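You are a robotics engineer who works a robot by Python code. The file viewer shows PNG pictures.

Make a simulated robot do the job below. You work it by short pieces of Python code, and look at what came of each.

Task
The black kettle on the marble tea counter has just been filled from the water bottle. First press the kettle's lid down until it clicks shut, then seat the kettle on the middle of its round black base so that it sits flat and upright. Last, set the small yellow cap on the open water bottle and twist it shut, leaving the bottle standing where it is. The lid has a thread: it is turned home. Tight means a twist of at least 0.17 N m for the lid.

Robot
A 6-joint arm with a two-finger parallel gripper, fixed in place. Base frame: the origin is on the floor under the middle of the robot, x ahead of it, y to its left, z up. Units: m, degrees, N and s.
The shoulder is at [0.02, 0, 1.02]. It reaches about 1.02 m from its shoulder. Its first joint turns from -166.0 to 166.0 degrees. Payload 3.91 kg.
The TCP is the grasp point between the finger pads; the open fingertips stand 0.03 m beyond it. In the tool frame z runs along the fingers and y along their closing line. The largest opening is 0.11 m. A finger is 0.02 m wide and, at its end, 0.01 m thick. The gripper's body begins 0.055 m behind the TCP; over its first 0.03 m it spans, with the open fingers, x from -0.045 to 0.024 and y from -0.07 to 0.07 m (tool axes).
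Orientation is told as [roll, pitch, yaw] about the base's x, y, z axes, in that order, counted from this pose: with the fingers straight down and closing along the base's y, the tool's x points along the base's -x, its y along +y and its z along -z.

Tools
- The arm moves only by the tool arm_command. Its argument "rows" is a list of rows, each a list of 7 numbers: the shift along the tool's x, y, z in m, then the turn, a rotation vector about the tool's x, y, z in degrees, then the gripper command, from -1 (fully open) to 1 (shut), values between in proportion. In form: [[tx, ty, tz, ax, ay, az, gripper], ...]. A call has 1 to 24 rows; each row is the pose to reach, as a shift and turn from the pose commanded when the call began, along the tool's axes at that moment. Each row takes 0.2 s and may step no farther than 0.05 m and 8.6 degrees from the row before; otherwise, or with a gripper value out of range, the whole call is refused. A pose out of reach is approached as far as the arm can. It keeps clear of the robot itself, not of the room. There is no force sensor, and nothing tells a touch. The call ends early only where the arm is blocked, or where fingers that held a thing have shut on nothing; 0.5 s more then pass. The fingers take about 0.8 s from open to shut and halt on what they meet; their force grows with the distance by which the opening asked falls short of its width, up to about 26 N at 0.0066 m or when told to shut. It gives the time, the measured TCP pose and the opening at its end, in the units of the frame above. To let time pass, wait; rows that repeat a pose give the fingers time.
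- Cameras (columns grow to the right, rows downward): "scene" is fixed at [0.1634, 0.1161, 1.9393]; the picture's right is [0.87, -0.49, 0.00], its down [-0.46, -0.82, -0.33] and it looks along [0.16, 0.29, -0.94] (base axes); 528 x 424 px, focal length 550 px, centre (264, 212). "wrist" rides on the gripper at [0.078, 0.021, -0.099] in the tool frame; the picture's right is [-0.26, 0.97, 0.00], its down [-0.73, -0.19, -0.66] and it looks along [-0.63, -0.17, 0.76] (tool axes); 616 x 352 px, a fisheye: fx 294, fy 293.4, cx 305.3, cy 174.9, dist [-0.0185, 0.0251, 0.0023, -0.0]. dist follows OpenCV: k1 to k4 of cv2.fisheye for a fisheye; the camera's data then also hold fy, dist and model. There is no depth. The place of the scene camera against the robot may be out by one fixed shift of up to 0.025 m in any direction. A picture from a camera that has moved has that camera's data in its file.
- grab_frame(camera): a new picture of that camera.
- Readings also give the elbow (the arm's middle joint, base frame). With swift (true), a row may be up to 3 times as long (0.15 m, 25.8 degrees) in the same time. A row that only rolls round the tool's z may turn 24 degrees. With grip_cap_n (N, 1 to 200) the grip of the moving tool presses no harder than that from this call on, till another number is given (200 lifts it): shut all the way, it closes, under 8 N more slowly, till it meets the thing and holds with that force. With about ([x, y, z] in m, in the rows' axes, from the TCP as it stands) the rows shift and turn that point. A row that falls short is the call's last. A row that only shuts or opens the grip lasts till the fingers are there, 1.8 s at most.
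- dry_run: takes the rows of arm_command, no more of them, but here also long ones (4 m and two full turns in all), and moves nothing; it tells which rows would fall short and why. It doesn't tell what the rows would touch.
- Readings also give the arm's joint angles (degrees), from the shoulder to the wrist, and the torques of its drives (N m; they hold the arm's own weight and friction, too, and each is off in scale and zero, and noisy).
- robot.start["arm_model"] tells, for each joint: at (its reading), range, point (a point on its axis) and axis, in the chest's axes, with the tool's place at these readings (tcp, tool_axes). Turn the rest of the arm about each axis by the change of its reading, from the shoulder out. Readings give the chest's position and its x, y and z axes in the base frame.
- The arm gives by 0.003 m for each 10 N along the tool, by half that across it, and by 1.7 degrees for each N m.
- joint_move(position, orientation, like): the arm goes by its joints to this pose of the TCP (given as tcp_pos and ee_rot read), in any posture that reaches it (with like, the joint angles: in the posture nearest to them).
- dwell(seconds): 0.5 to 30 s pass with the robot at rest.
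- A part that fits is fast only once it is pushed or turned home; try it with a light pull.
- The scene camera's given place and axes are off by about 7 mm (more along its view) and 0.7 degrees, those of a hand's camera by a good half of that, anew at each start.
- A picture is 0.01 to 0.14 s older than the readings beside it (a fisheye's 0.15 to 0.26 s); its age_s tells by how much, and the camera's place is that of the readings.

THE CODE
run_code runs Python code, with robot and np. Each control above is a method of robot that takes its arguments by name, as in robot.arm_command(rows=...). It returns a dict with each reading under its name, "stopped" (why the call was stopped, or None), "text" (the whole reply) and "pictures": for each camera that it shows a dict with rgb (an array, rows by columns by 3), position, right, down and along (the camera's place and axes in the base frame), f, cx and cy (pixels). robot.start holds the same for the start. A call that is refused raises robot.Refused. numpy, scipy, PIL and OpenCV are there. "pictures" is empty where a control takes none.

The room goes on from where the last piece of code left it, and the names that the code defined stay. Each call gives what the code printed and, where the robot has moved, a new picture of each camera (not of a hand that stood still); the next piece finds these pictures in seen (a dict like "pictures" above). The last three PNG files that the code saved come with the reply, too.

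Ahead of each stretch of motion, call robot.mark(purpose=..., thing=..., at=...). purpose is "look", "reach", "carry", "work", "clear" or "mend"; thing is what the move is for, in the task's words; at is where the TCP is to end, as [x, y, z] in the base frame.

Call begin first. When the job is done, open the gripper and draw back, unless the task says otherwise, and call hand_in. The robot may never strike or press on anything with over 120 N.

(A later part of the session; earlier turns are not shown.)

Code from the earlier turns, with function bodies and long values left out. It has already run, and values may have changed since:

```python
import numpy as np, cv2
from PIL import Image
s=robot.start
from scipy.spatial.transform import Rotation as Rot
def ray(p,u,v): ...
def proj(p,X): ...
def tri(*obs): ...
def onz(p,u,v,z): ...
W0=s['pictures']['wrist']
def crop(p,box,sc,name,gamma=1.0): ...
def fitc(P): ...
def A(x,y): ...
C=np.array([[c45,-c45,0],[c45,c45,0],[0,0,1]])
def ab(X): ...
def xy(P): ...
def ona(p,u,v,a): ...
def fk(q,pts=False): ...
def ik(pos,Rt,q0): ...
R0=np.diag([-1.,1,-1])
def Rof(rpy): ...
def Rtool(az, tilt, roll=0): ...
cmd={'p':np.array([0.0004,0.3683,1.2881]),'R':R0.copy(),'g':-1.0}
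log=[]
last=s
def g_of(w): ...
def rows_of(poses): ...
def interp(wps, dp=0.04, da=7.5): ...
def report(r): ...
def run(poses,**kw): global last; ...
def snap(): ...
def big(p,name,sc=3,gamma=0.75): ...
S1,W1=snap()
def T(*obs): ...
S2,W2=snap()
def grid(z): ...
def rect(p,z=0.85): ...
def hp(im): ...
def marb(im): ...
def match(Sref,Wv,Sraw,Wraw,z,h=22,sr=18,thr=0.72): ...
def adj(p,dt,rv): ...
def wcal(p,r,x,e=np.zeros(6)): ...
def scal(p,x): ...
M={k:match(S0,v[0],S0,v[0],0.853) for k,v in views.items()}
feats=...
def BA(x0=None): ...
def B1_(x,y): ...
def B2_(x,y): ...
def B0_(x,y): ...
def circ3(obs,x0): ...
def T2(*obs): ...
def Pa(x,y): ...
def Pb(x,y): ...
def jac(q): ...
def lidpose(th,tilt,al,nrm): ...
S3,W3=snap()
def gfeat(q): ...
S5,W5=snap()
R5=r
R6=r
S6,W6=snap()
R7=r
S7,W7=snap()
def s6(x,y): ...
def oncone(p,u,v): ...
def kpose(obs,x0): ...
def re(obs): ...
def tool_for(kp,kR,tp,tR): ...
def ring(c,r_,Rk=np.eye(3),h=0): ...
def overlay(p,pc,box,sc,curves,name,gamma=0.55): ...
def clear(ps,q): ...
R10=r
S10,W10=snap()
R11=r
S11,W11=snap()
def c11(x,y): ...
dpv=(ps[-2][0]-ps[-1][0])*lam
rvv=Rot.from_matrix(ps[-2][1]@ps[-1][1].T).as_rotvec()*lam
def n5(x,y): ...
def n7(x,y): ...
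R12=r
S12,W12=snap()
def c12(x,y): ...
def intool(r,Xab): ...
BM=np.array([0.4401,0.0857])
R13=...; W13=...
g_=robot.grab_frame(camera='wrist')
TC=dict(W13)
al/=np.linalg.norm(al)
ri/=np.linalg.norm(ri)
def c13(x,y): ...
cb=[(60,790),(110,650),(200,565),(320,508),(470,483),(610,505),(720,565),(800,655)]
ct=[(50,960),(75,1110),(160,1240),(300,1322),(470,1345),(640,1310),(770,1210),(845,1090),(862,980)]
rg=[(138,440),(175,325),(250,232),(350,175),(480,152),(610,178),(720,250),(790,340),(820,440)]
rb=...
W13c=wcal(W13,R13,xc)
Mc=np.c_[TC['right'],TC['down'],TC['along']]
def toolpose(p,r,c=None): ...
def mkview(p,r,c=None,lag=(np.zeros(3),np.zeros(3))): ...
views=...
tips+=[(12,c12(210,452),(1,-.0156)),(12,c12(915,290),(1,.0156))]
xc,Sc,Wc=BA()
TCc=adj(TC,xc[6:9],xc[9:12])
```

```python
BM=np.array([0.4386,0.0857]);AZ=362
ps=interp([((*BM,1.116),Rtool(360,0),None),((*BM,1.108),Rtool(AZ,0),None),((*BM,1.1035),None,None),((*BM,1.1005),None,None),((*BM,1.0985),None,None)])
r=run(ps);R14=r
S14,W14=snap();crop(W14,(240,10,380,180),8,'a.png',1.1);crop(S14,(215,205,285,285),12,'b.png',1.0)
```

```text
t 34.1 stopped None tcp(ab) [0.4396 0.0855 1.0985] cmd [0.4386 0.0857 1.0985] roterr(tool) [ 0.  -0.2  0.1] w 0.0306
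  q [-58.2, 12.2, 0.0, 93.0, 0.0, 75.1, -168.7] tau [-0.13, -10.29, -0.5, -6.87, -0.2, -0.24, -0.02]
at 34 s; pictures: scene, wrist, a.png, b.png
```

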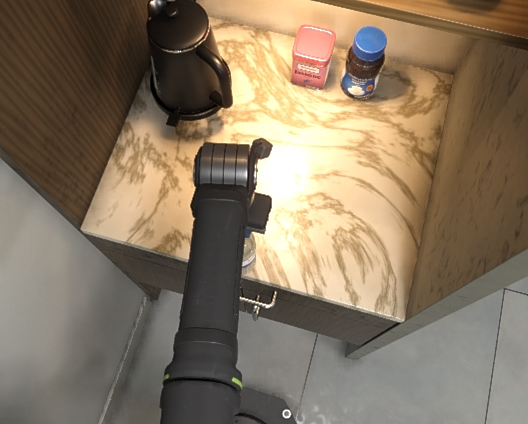

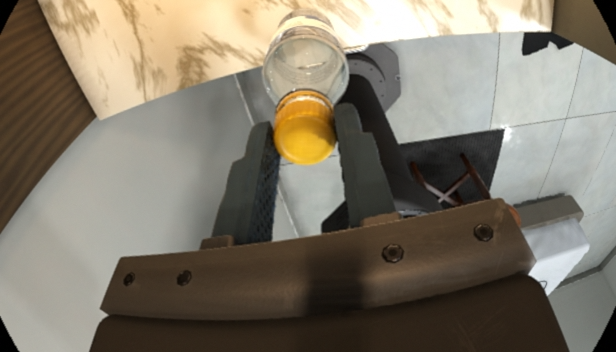

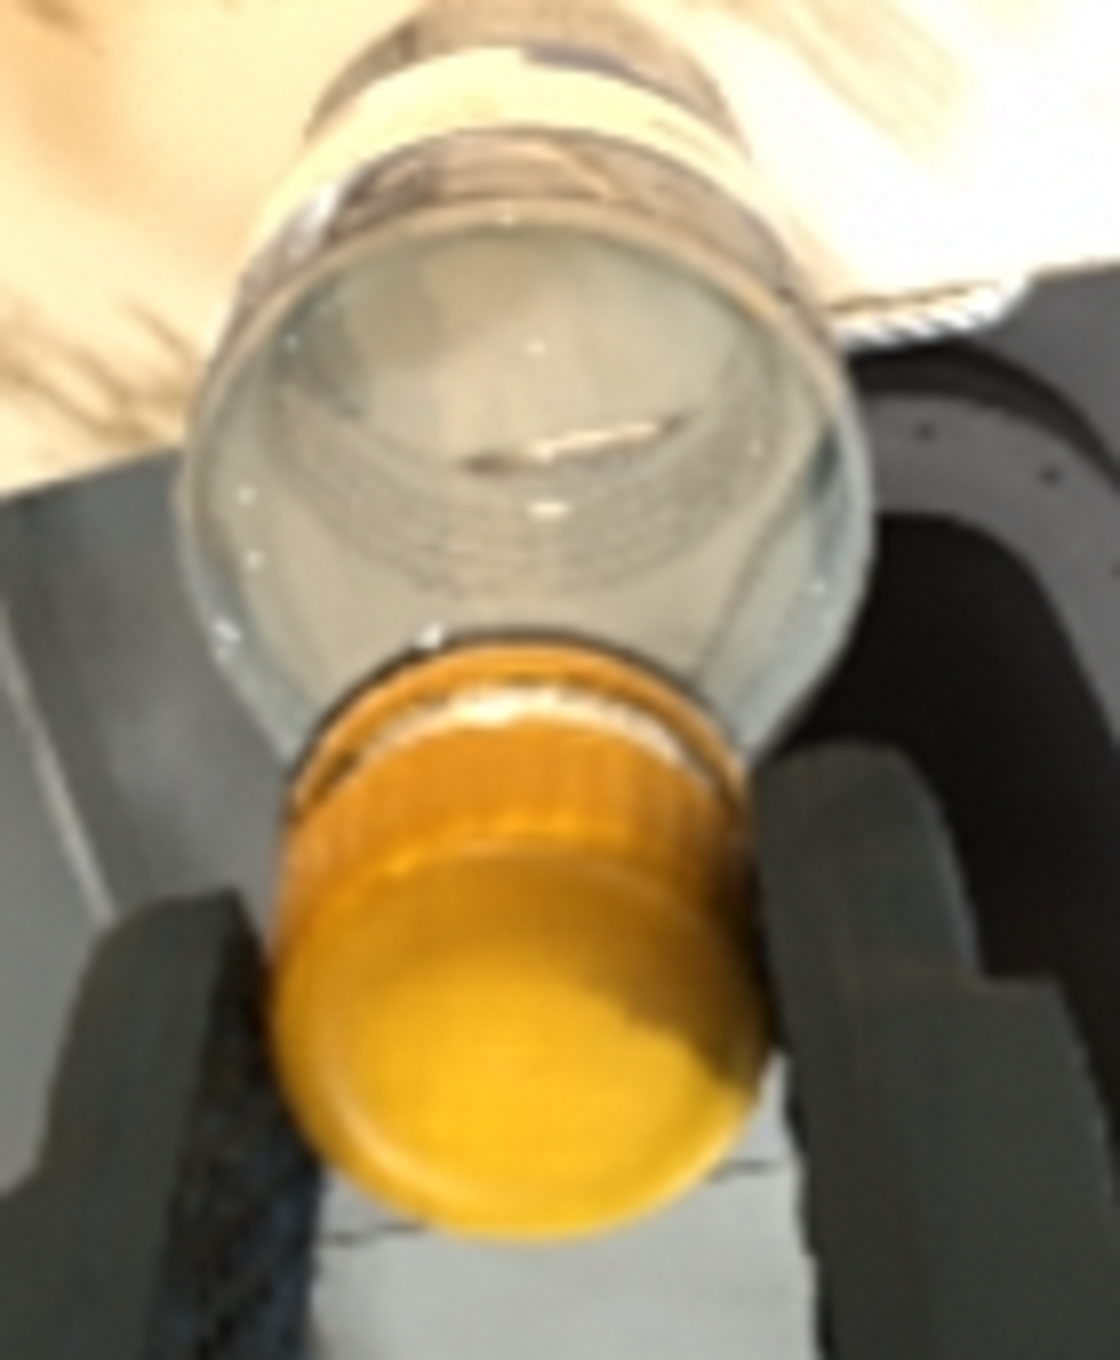

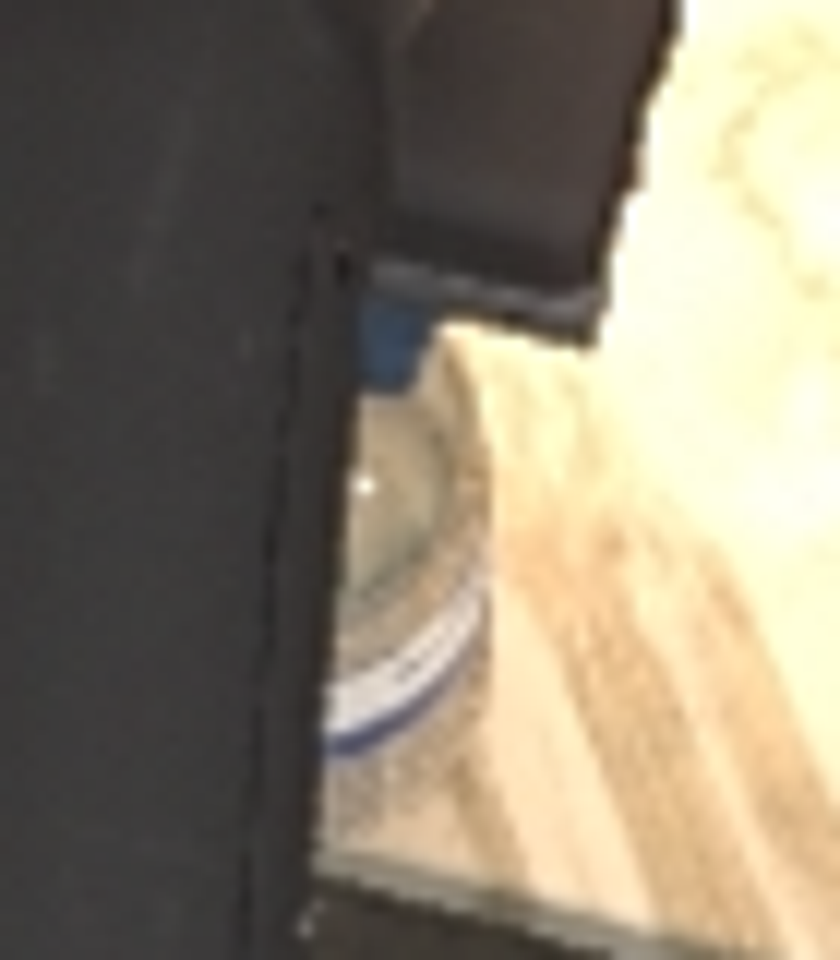

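```python
def c14(x,y): return (240+x/8,10+y/8)
print('ring',fitc([onz(TCc,*c14(*q),.0435) for q in [(288,810),(335,728),(420,665),(525,643),(630,668),(710,735),(748,795)]]))
r=run(interp([((*BM,1.0925),None,None,0.002)]));R15=r
S15,W15=snap();crop(W15,(240,10,380,180),8,'a.png',1.1)
```

```text
ring (array([-0.0007, -0.0004]), np.float64(0.0159), np.float64(0.0002))
t 34.9 stopped None tcp(ab) [0.4383 0.0856 1.096 ] cmd [0.4386 0.0857 1.0925] roterr(tool) [ 0.  -0.1  0.1] w 0.0306
  q [-58.2, 12.2, 0.0, 93.2, 0.0, 74.7, -168.7] tau [-0.22, -6.93, -0.34, -4.36, -0.32, -0.61, 0.04]
at 35 s; pictures: scene, wrist, a.png
```

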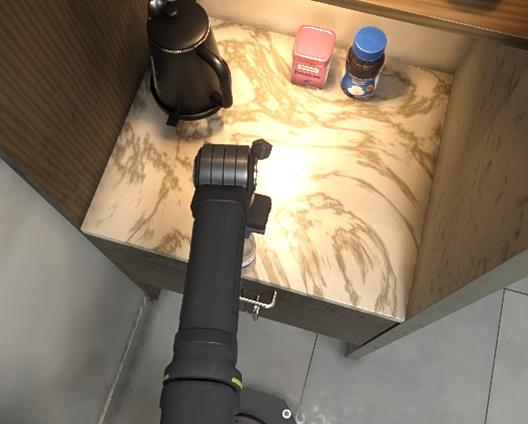

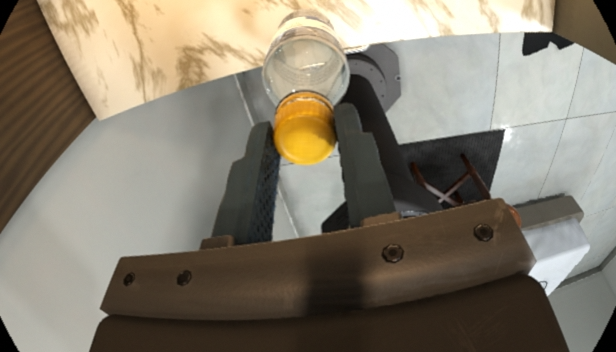

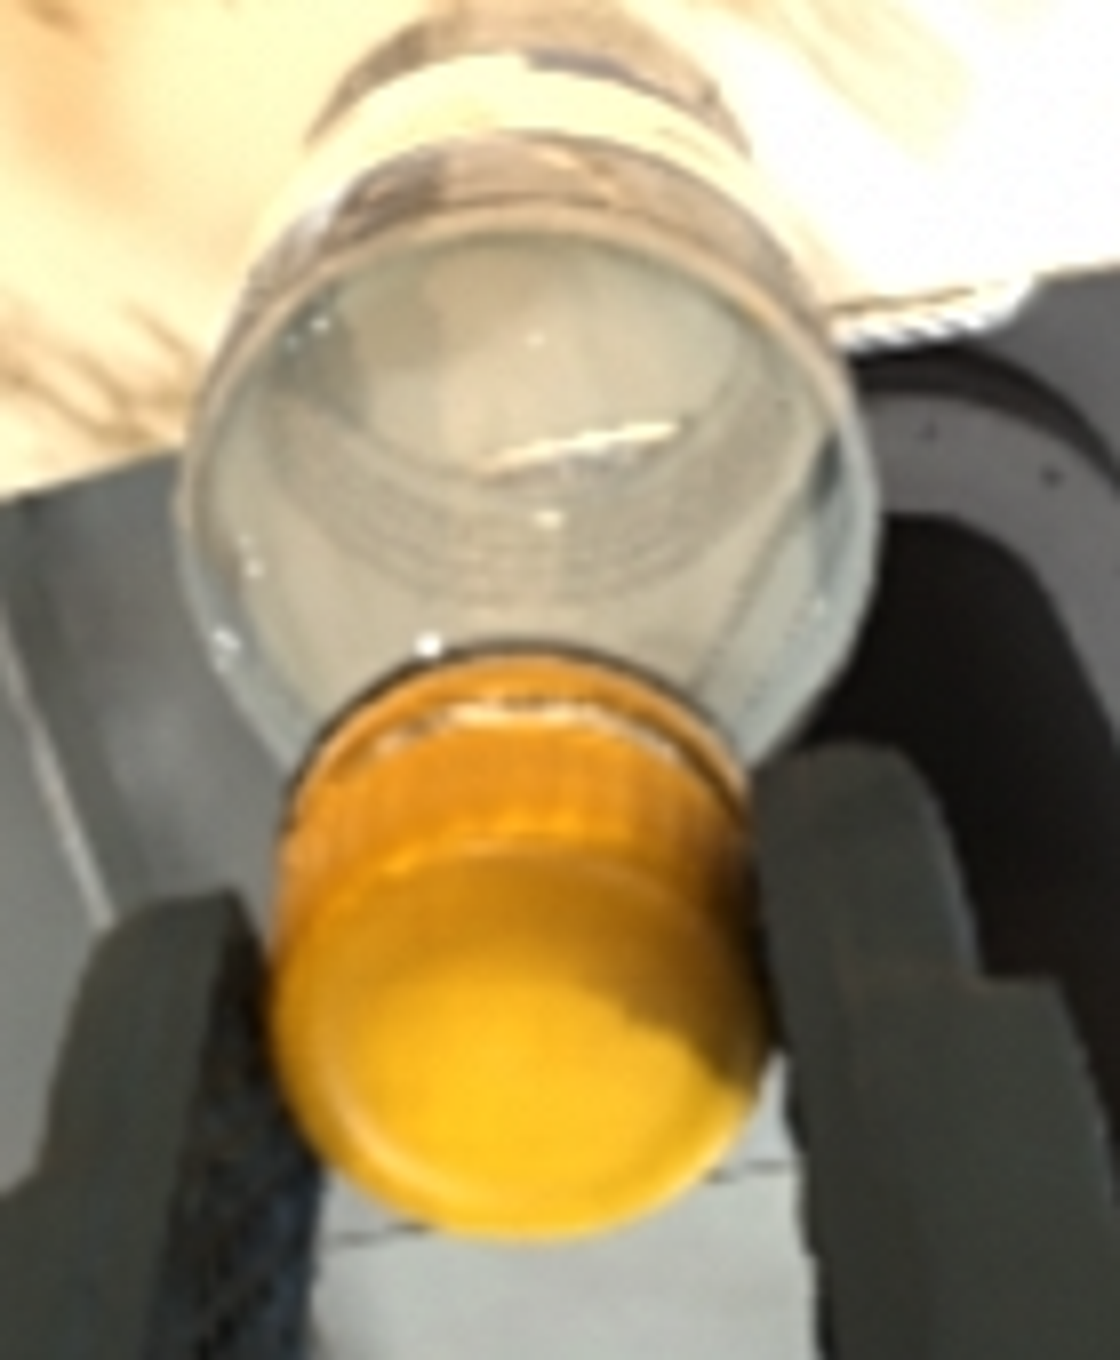

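```python
def twist(az1,z1,step=15,xyc=None):
    global AZ
    n=int(np.ceil(abs(az1-AZ)/step));P=ab(cmd['p']);P1=np.r_[P[:2] if xyc is None else xyc,z1]
    ps=[(xy(P+(P1-P)*i/n),Rtool(AZ+(az1-AZ)*i/n,0),cmd['g']) for i in range(1,n+1)]
    r=run(ps);AZ=az1;return r
def unwrap(p,c=(0.4392,0.0862),r_=0.0305):
    az=np.radians(np.arange(-180,180,0.25));zz=np.arange(0.99,0.89,-0.0007)
    A_,Z_=np.meshgrid(az,zz);X=np.stack([c[0]+r_*np.cos(A_),c[1]+r_*np.sin(A_),Z_],-1)
    uv=proj(p,xy(X.reshape(-1,3))).reshape(*A_.shape,2).astype(np.float32)-.5
    im=cv2.remap(p['rgb'],uv[...,0],uv[...,1],cv2.INTER_CUBIC);o=ab(p['position'])
    im[((o[0]-X[...,0])*np.cos(A_)+(o[1]-X[...,1])*np.sin(A_))<0]=0
    im=(255*(im/255.)**1.6).astype(np.uint8)
    for a_ in range(-180,180,30):
        x=int((a_+180)*4);im[:8,x]=(255,0,0);cv2.putText(im,str(a_),(x+2,16),0,.4,(255,0,0))
    return im
robot.mark(purpose='work',thing="yellow cap",at=list(map(float,xy((*BM,1.092)))))
r=twist(182,1.0905);R16=r
S16,W16=snap();big(W16,'w.png',gamma=1.1);crop(W16,(240,10,380,180),8,'a.png',1.1)
Image.fromarray(np.vstack([unwrap(p) for p in (Sc,Wc[0],Wc[6],Wc[11],wcal(W15,R15,xc),scal(S15,xc),scal(S16,xc),wcal(W16,R16,xc))])).save('b.png')
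```

```text
t 37.8 stopped None tcp(ab) [0.4391 0.086  1.0948] cmd [0.4386 0.0857 1.0905] roterr(tool) [-0.3 -0.1 -0.2] w 0.0306
  q [-58.1, 12.2, 0.0, 93.5, 0.3, 74.0, 11.0] tau [0.01, -6.84, -0.39, -3.97, 0.04, 0.24, -0.11]
at 38 s; pictures: scene, wrist, w.png, a.png, b.png
```

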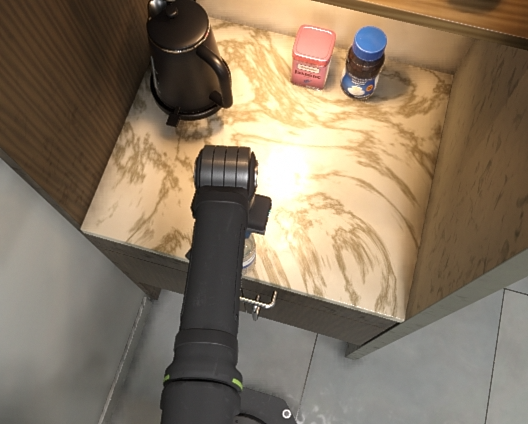

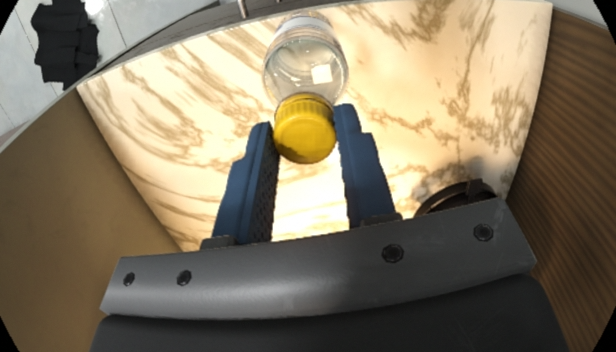

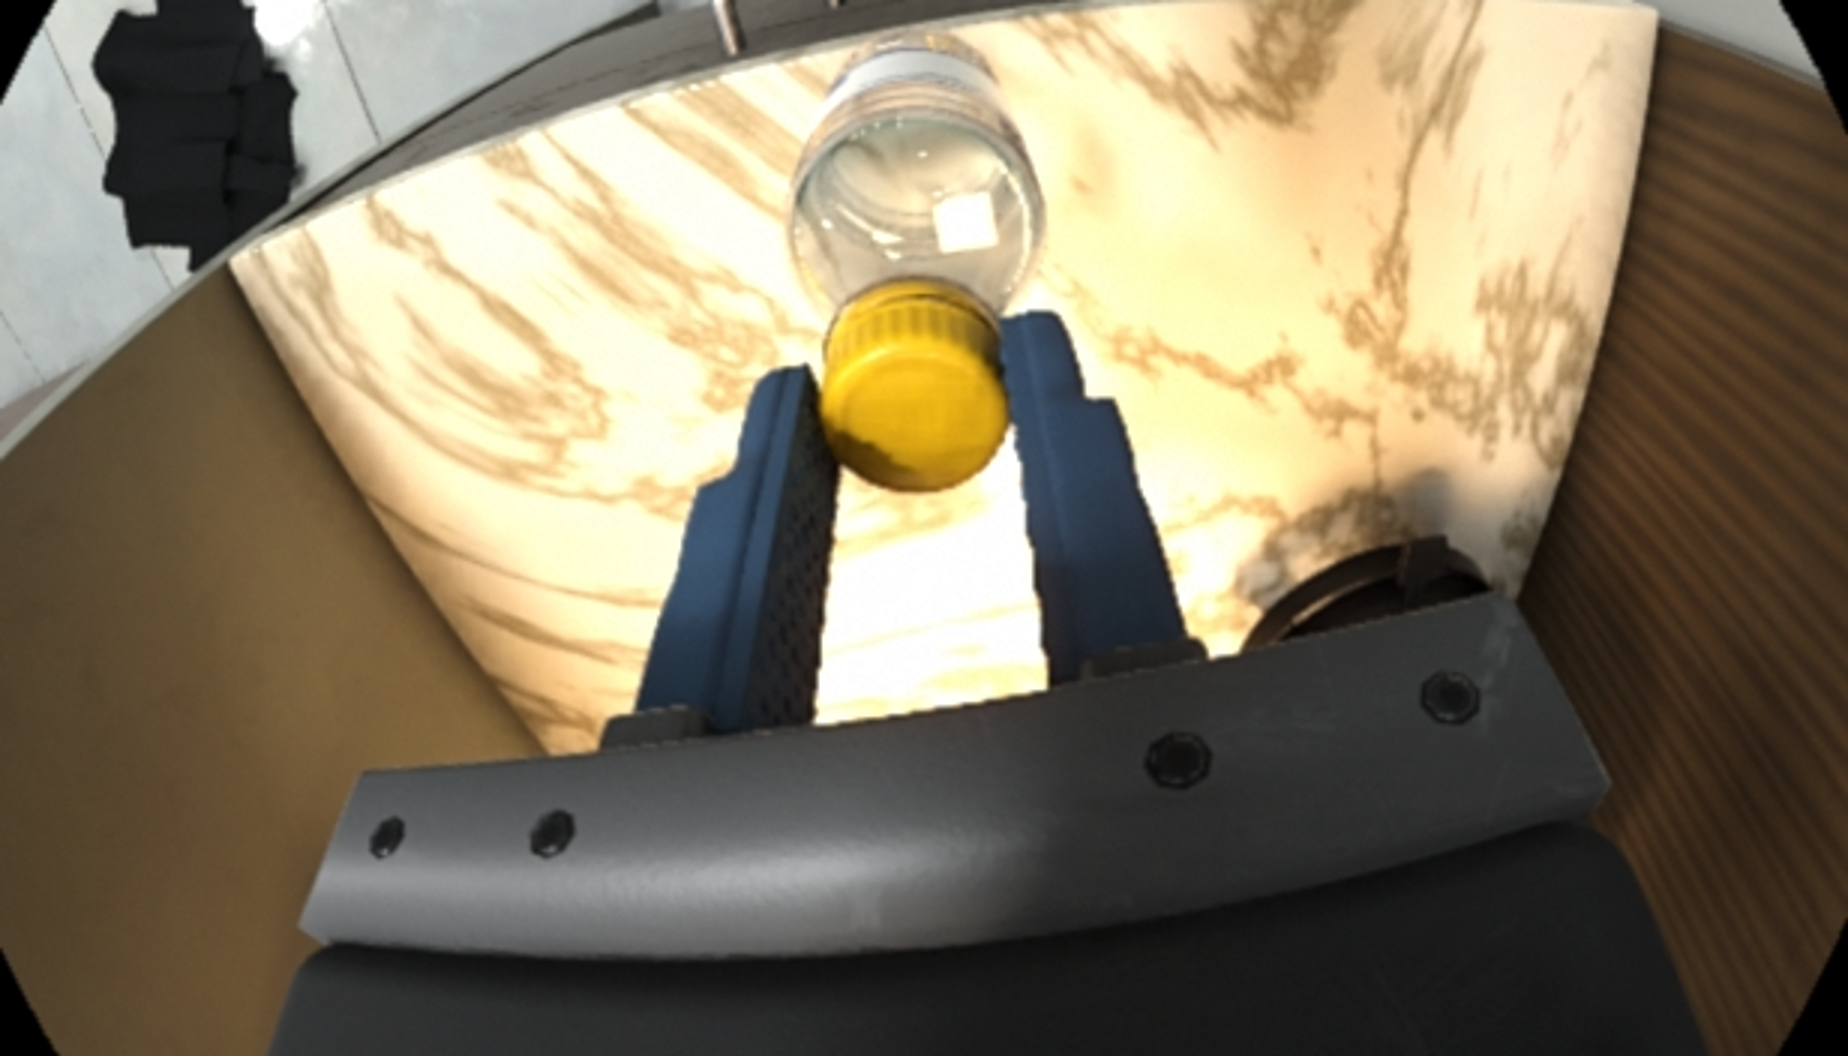

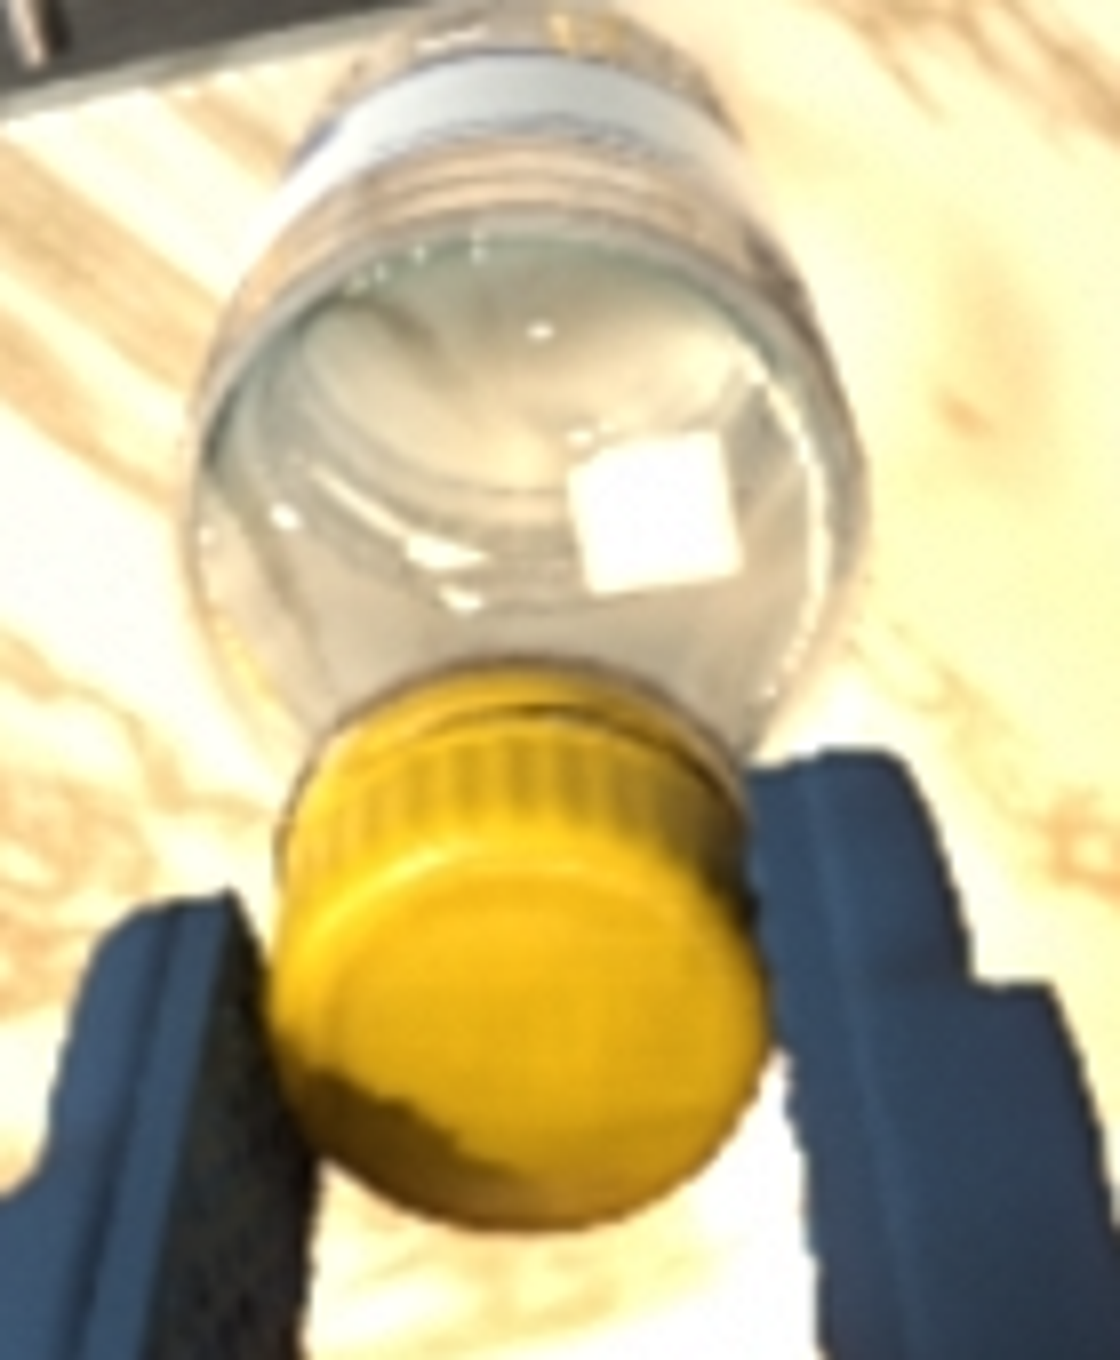

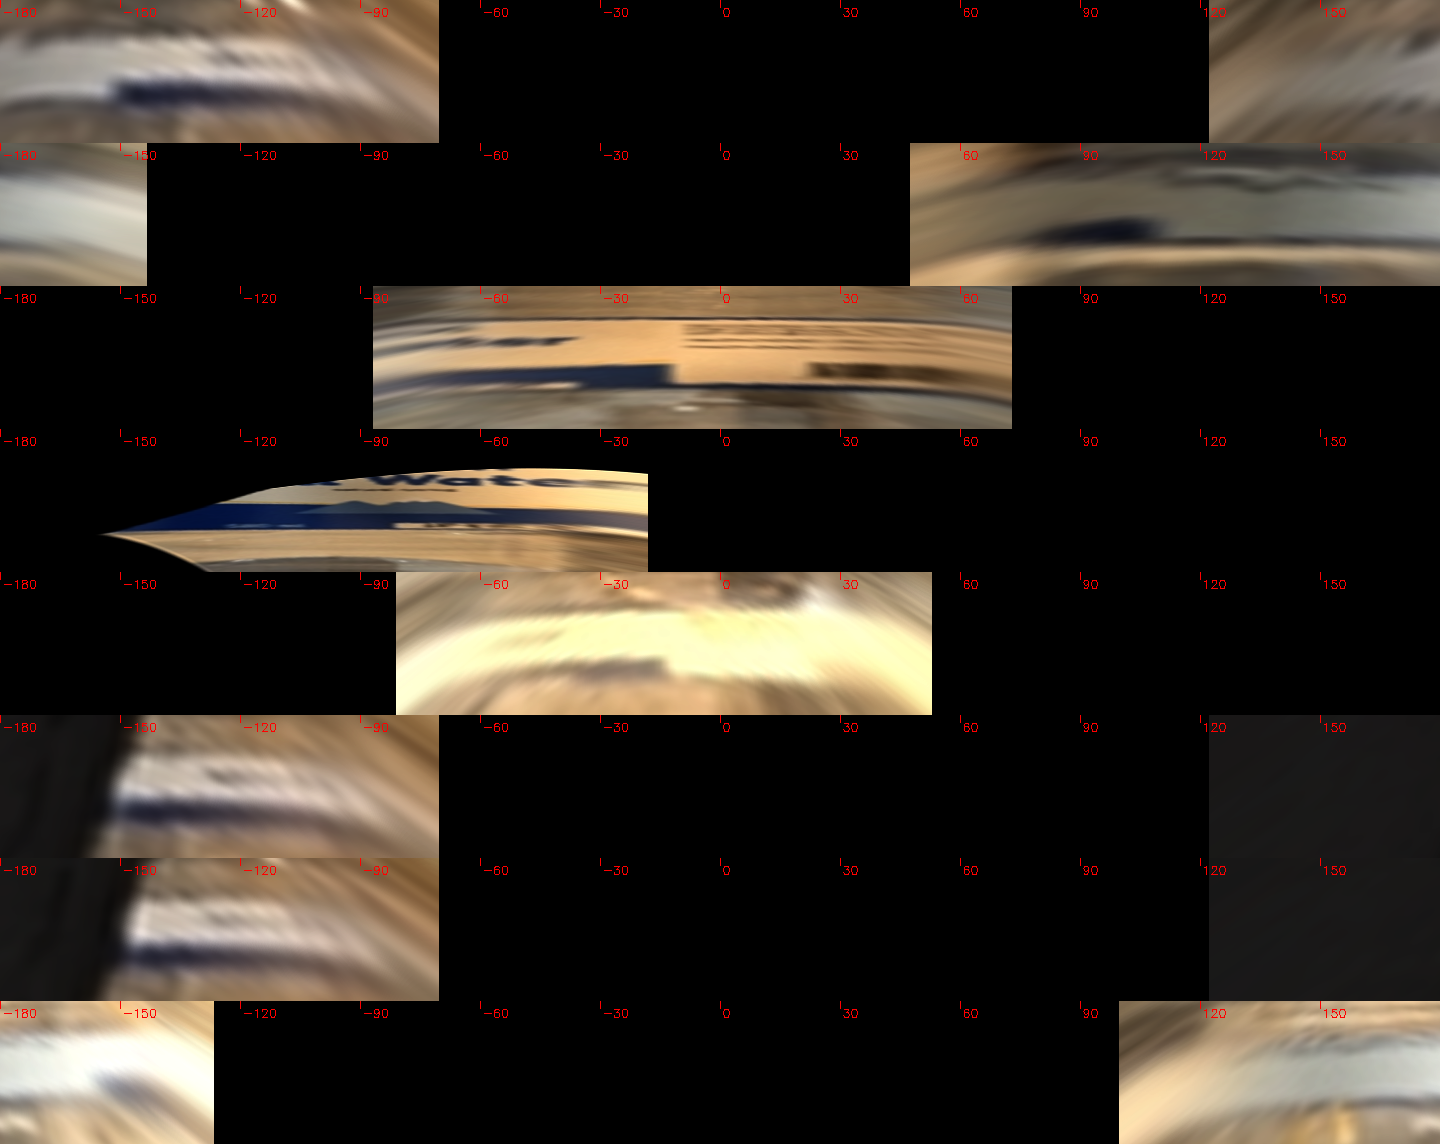

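```python
def twist2(steps,zs,xyc=None):
    global AZ
    P=ab(cmd['p']);c=P[:2] if xyc is None else xyc;azs=AZ-np.cumsum(steps)
    r=run([(xy(np.r_[c,z]),Rtool(a_,0),cmd['g']) for a_,z in zip(azs,zs)]);AZ=float(azs[-1]);return r
r=twist2([15,15,15,15,15,12,6,1],[1.0893,1.0882,1.0873,1.087,1.0868,1.0867,1.0866,1.0866]);R17=r;print(AZ)
S17,W17=snap();crop(W17,(240,10,380,180),8,'a.png',1.1)
Image.fromarray(np.vstack([unwrap(p) for p in (Sc,scal(S17,xc),Wc[0],wcal(W17,R17,xc),Wc[6])])).save('b.png')
```

```text
t 39.6 stopped None tcp(ab) [0.4404 0.086  1.0934] cmd [0.4386 0.0857 1.0866] roterr(tool) [-0.5  0.  -0.4] w 0.0306
  q [-58.2, 12.2, 0.0, 93.6, -0.1, 73.7, 105.0] tau [0.66, -3.99, -0.28, -1.3, -0.06, 0.53, 0.02]
88.0
at 40 s; pictures: scene, wrist, a.png, b.png
```

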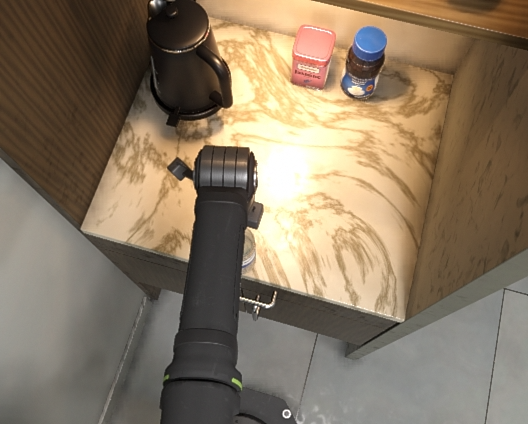

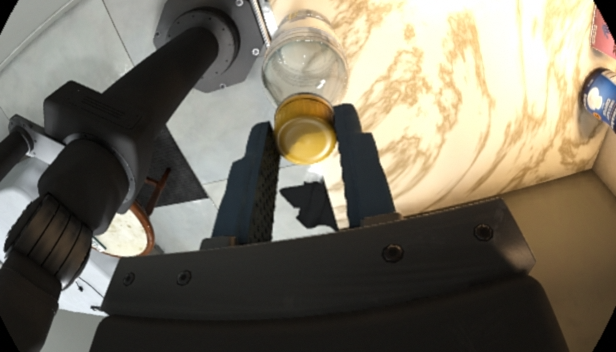

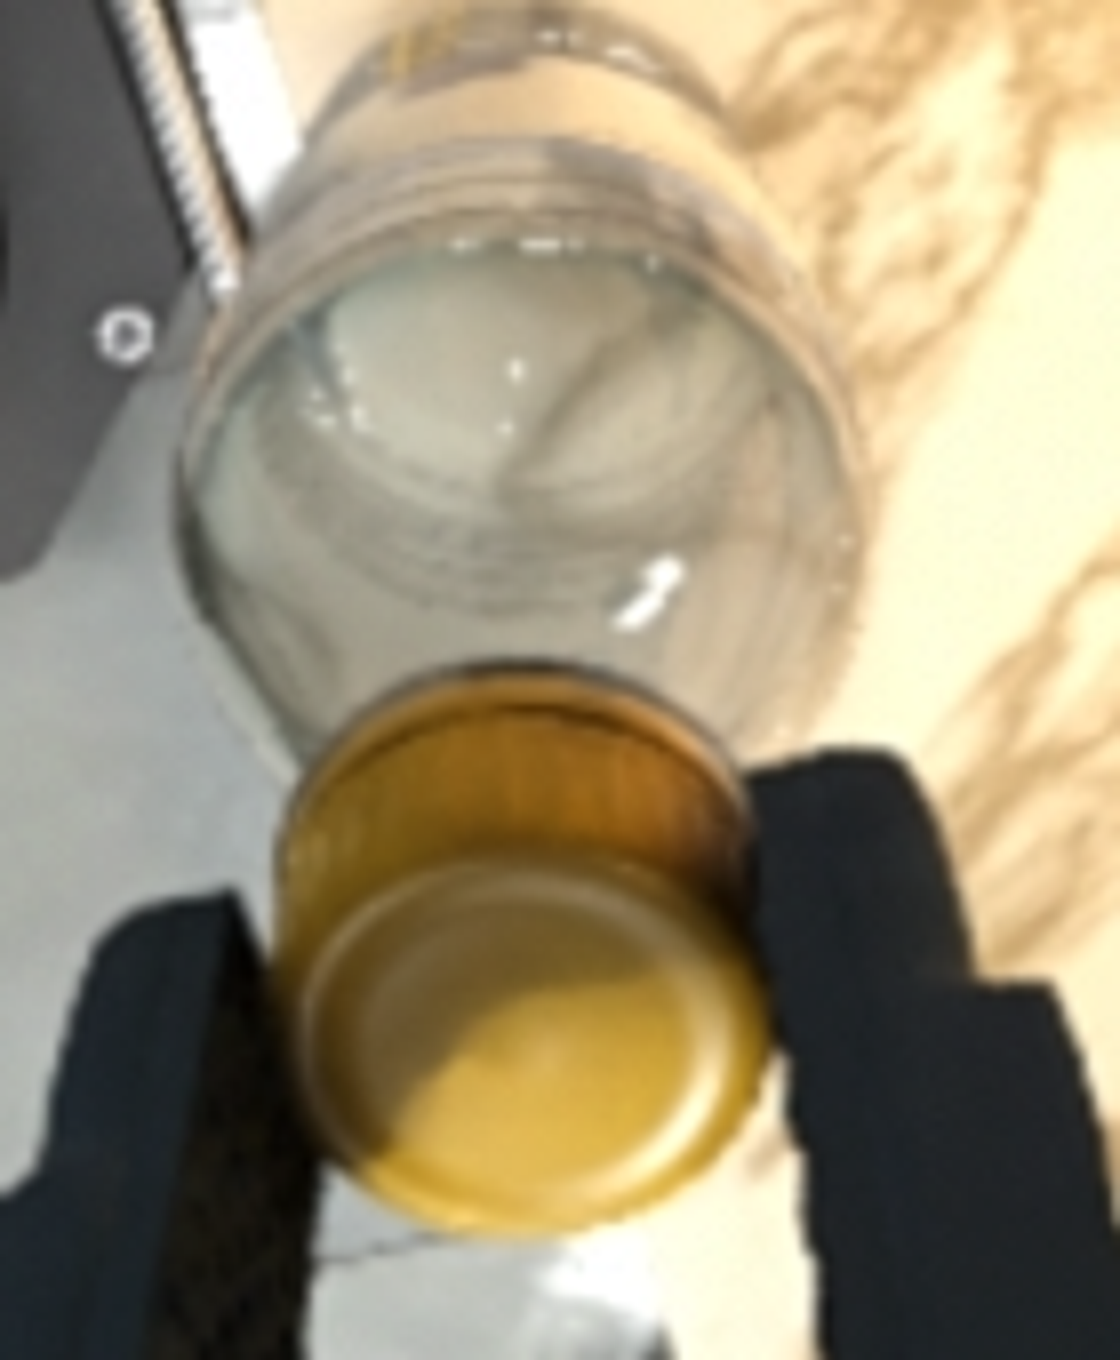

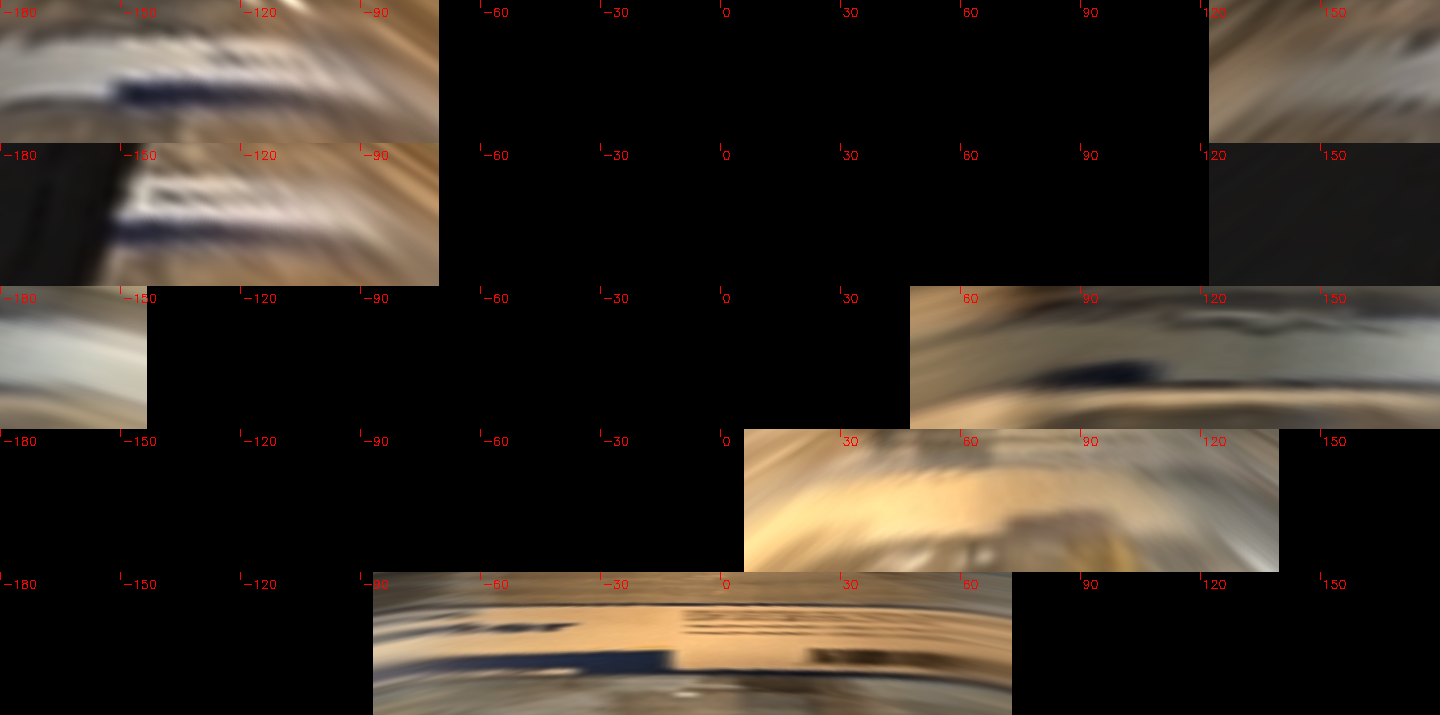

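```python
def rd(n):
    rs=[robot.dwell(seconds=0.5) for _ in range(n)]
    for r_ in rs: print(r_['time'],ab(r_['tcp_pos']),r_['ee_rot'],r_['joint angles'],r_['joint torques'])
    return np.mean([r_['joint torques'] for r_ in rs],0)
t17=rd(2);print(t17)
J=jac(last['joint angles']);Jab=np.vstack([C.T@J[:3],C.T@J[3:]]);print(Jab.round(3))
```

```text
40.1 [0.4404 0.086  1.0934] [0.5, 0.0, -46.7] [-58.2, 12.2, 0.0, 93.6, -0.1, 73.7, 105.1] [0.39, -3.86, -0.18, -1.82, -0.14, 0.6, 0.15]
40.6 [0.4404 0.086  1.0934] [0.5, 0.0, -46.9] [-58.2, 12.2, 0.0, 93.6, -0.1, 73.7, 105.1] [0.41, -4.24, -0.46, -1.47, -0.17, 0.6, 0.22]
[ 0.4   -4.05  -0.32  -1.645 -0.155  0.6    0.185]
[[ 0.1    0.072  0.    -0.334 -0.045 -0.2   -0.   ]
 [-0.426  0.017  0.    -0.078  0.192 -0.047  0.   ]
 [ 0.    -0.438  0.    -0.379 -0.    -0.002 -0.   ]
 [-0.    -0.228  0.    -0.228  0.937 -0.229  0.009]
 [-0.     0.974  0.     0.974  0.22   0.973  0.   ]
 [-1.     0.     0.     0.    -0.272 -0.002 -1.   ]]
at 41 s; pictures: scene, wrist
```

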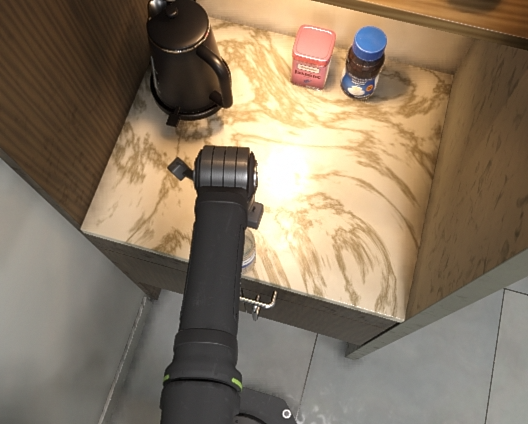

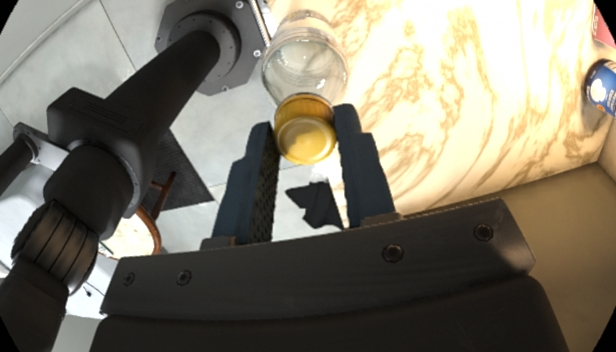

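```python
S17,W17=snap()
r=twist2([0,0,2,3,3,1,0],[1.0848,1.083,1.0826,1.0826,1.0826,1.0826,1.0826],xyc=np.array([0.4393,0.0859]));R18=r;print(AZ)
t18=rd(2);print(t18)
S18,W18=snap();crop(W18,(240,10,380,180),8,'a.png',1.1);crop(W17,(240,10,380,180),8,'c.png',1.1)
Image.fromarray(np.vstack([unwrap(p) for p in (Sc,scal(S17,xc),scal(S18,xc),Wc[0],wcal(W17,R17,xc),wcal(W18,R18,xc))])).save('b.png')
```

```text
t 42.3 stopped None tcp(ab) [0.4407 0.0865 1.0944] cmd [0.4393 0.0859 1.0826] roterr(tool) [-0.5 -0.1 -0.4] w 0.0307
  q [-58.4, 12.3, 0.0, 93.6, -0.3, 73.7, 114.1] tau [0.03, -0.46, -0.41, 0.63, -0.01, -0.4, 0.23]
79.0
42.8 [0.4407 0.0865 1.0944] [0.5, -0.1, -55.7] [-58.4, 12.4, 0.0, 93.6, -0.3, 73.7, 114.2] [-0.1, -0.34, -0.6, 0.08, -0.08, -0.27, 0.19]
43.3 [0.4407 0.0865 1.0944] [0.5, -0.1, -55.7] [-58.4, 12.4, 0.0, 93.5, -0.3, 73.8, 114.3] [0.06, -0.72, -0.29, 0.52, 0.0, -0.45, 0.11]
[-0.02  -0.53  -0.445  0.3   -0.04  -0.36   0.15 ]
at 43 s; pictures: scene, wrist, a.png, c.png, b.png
```

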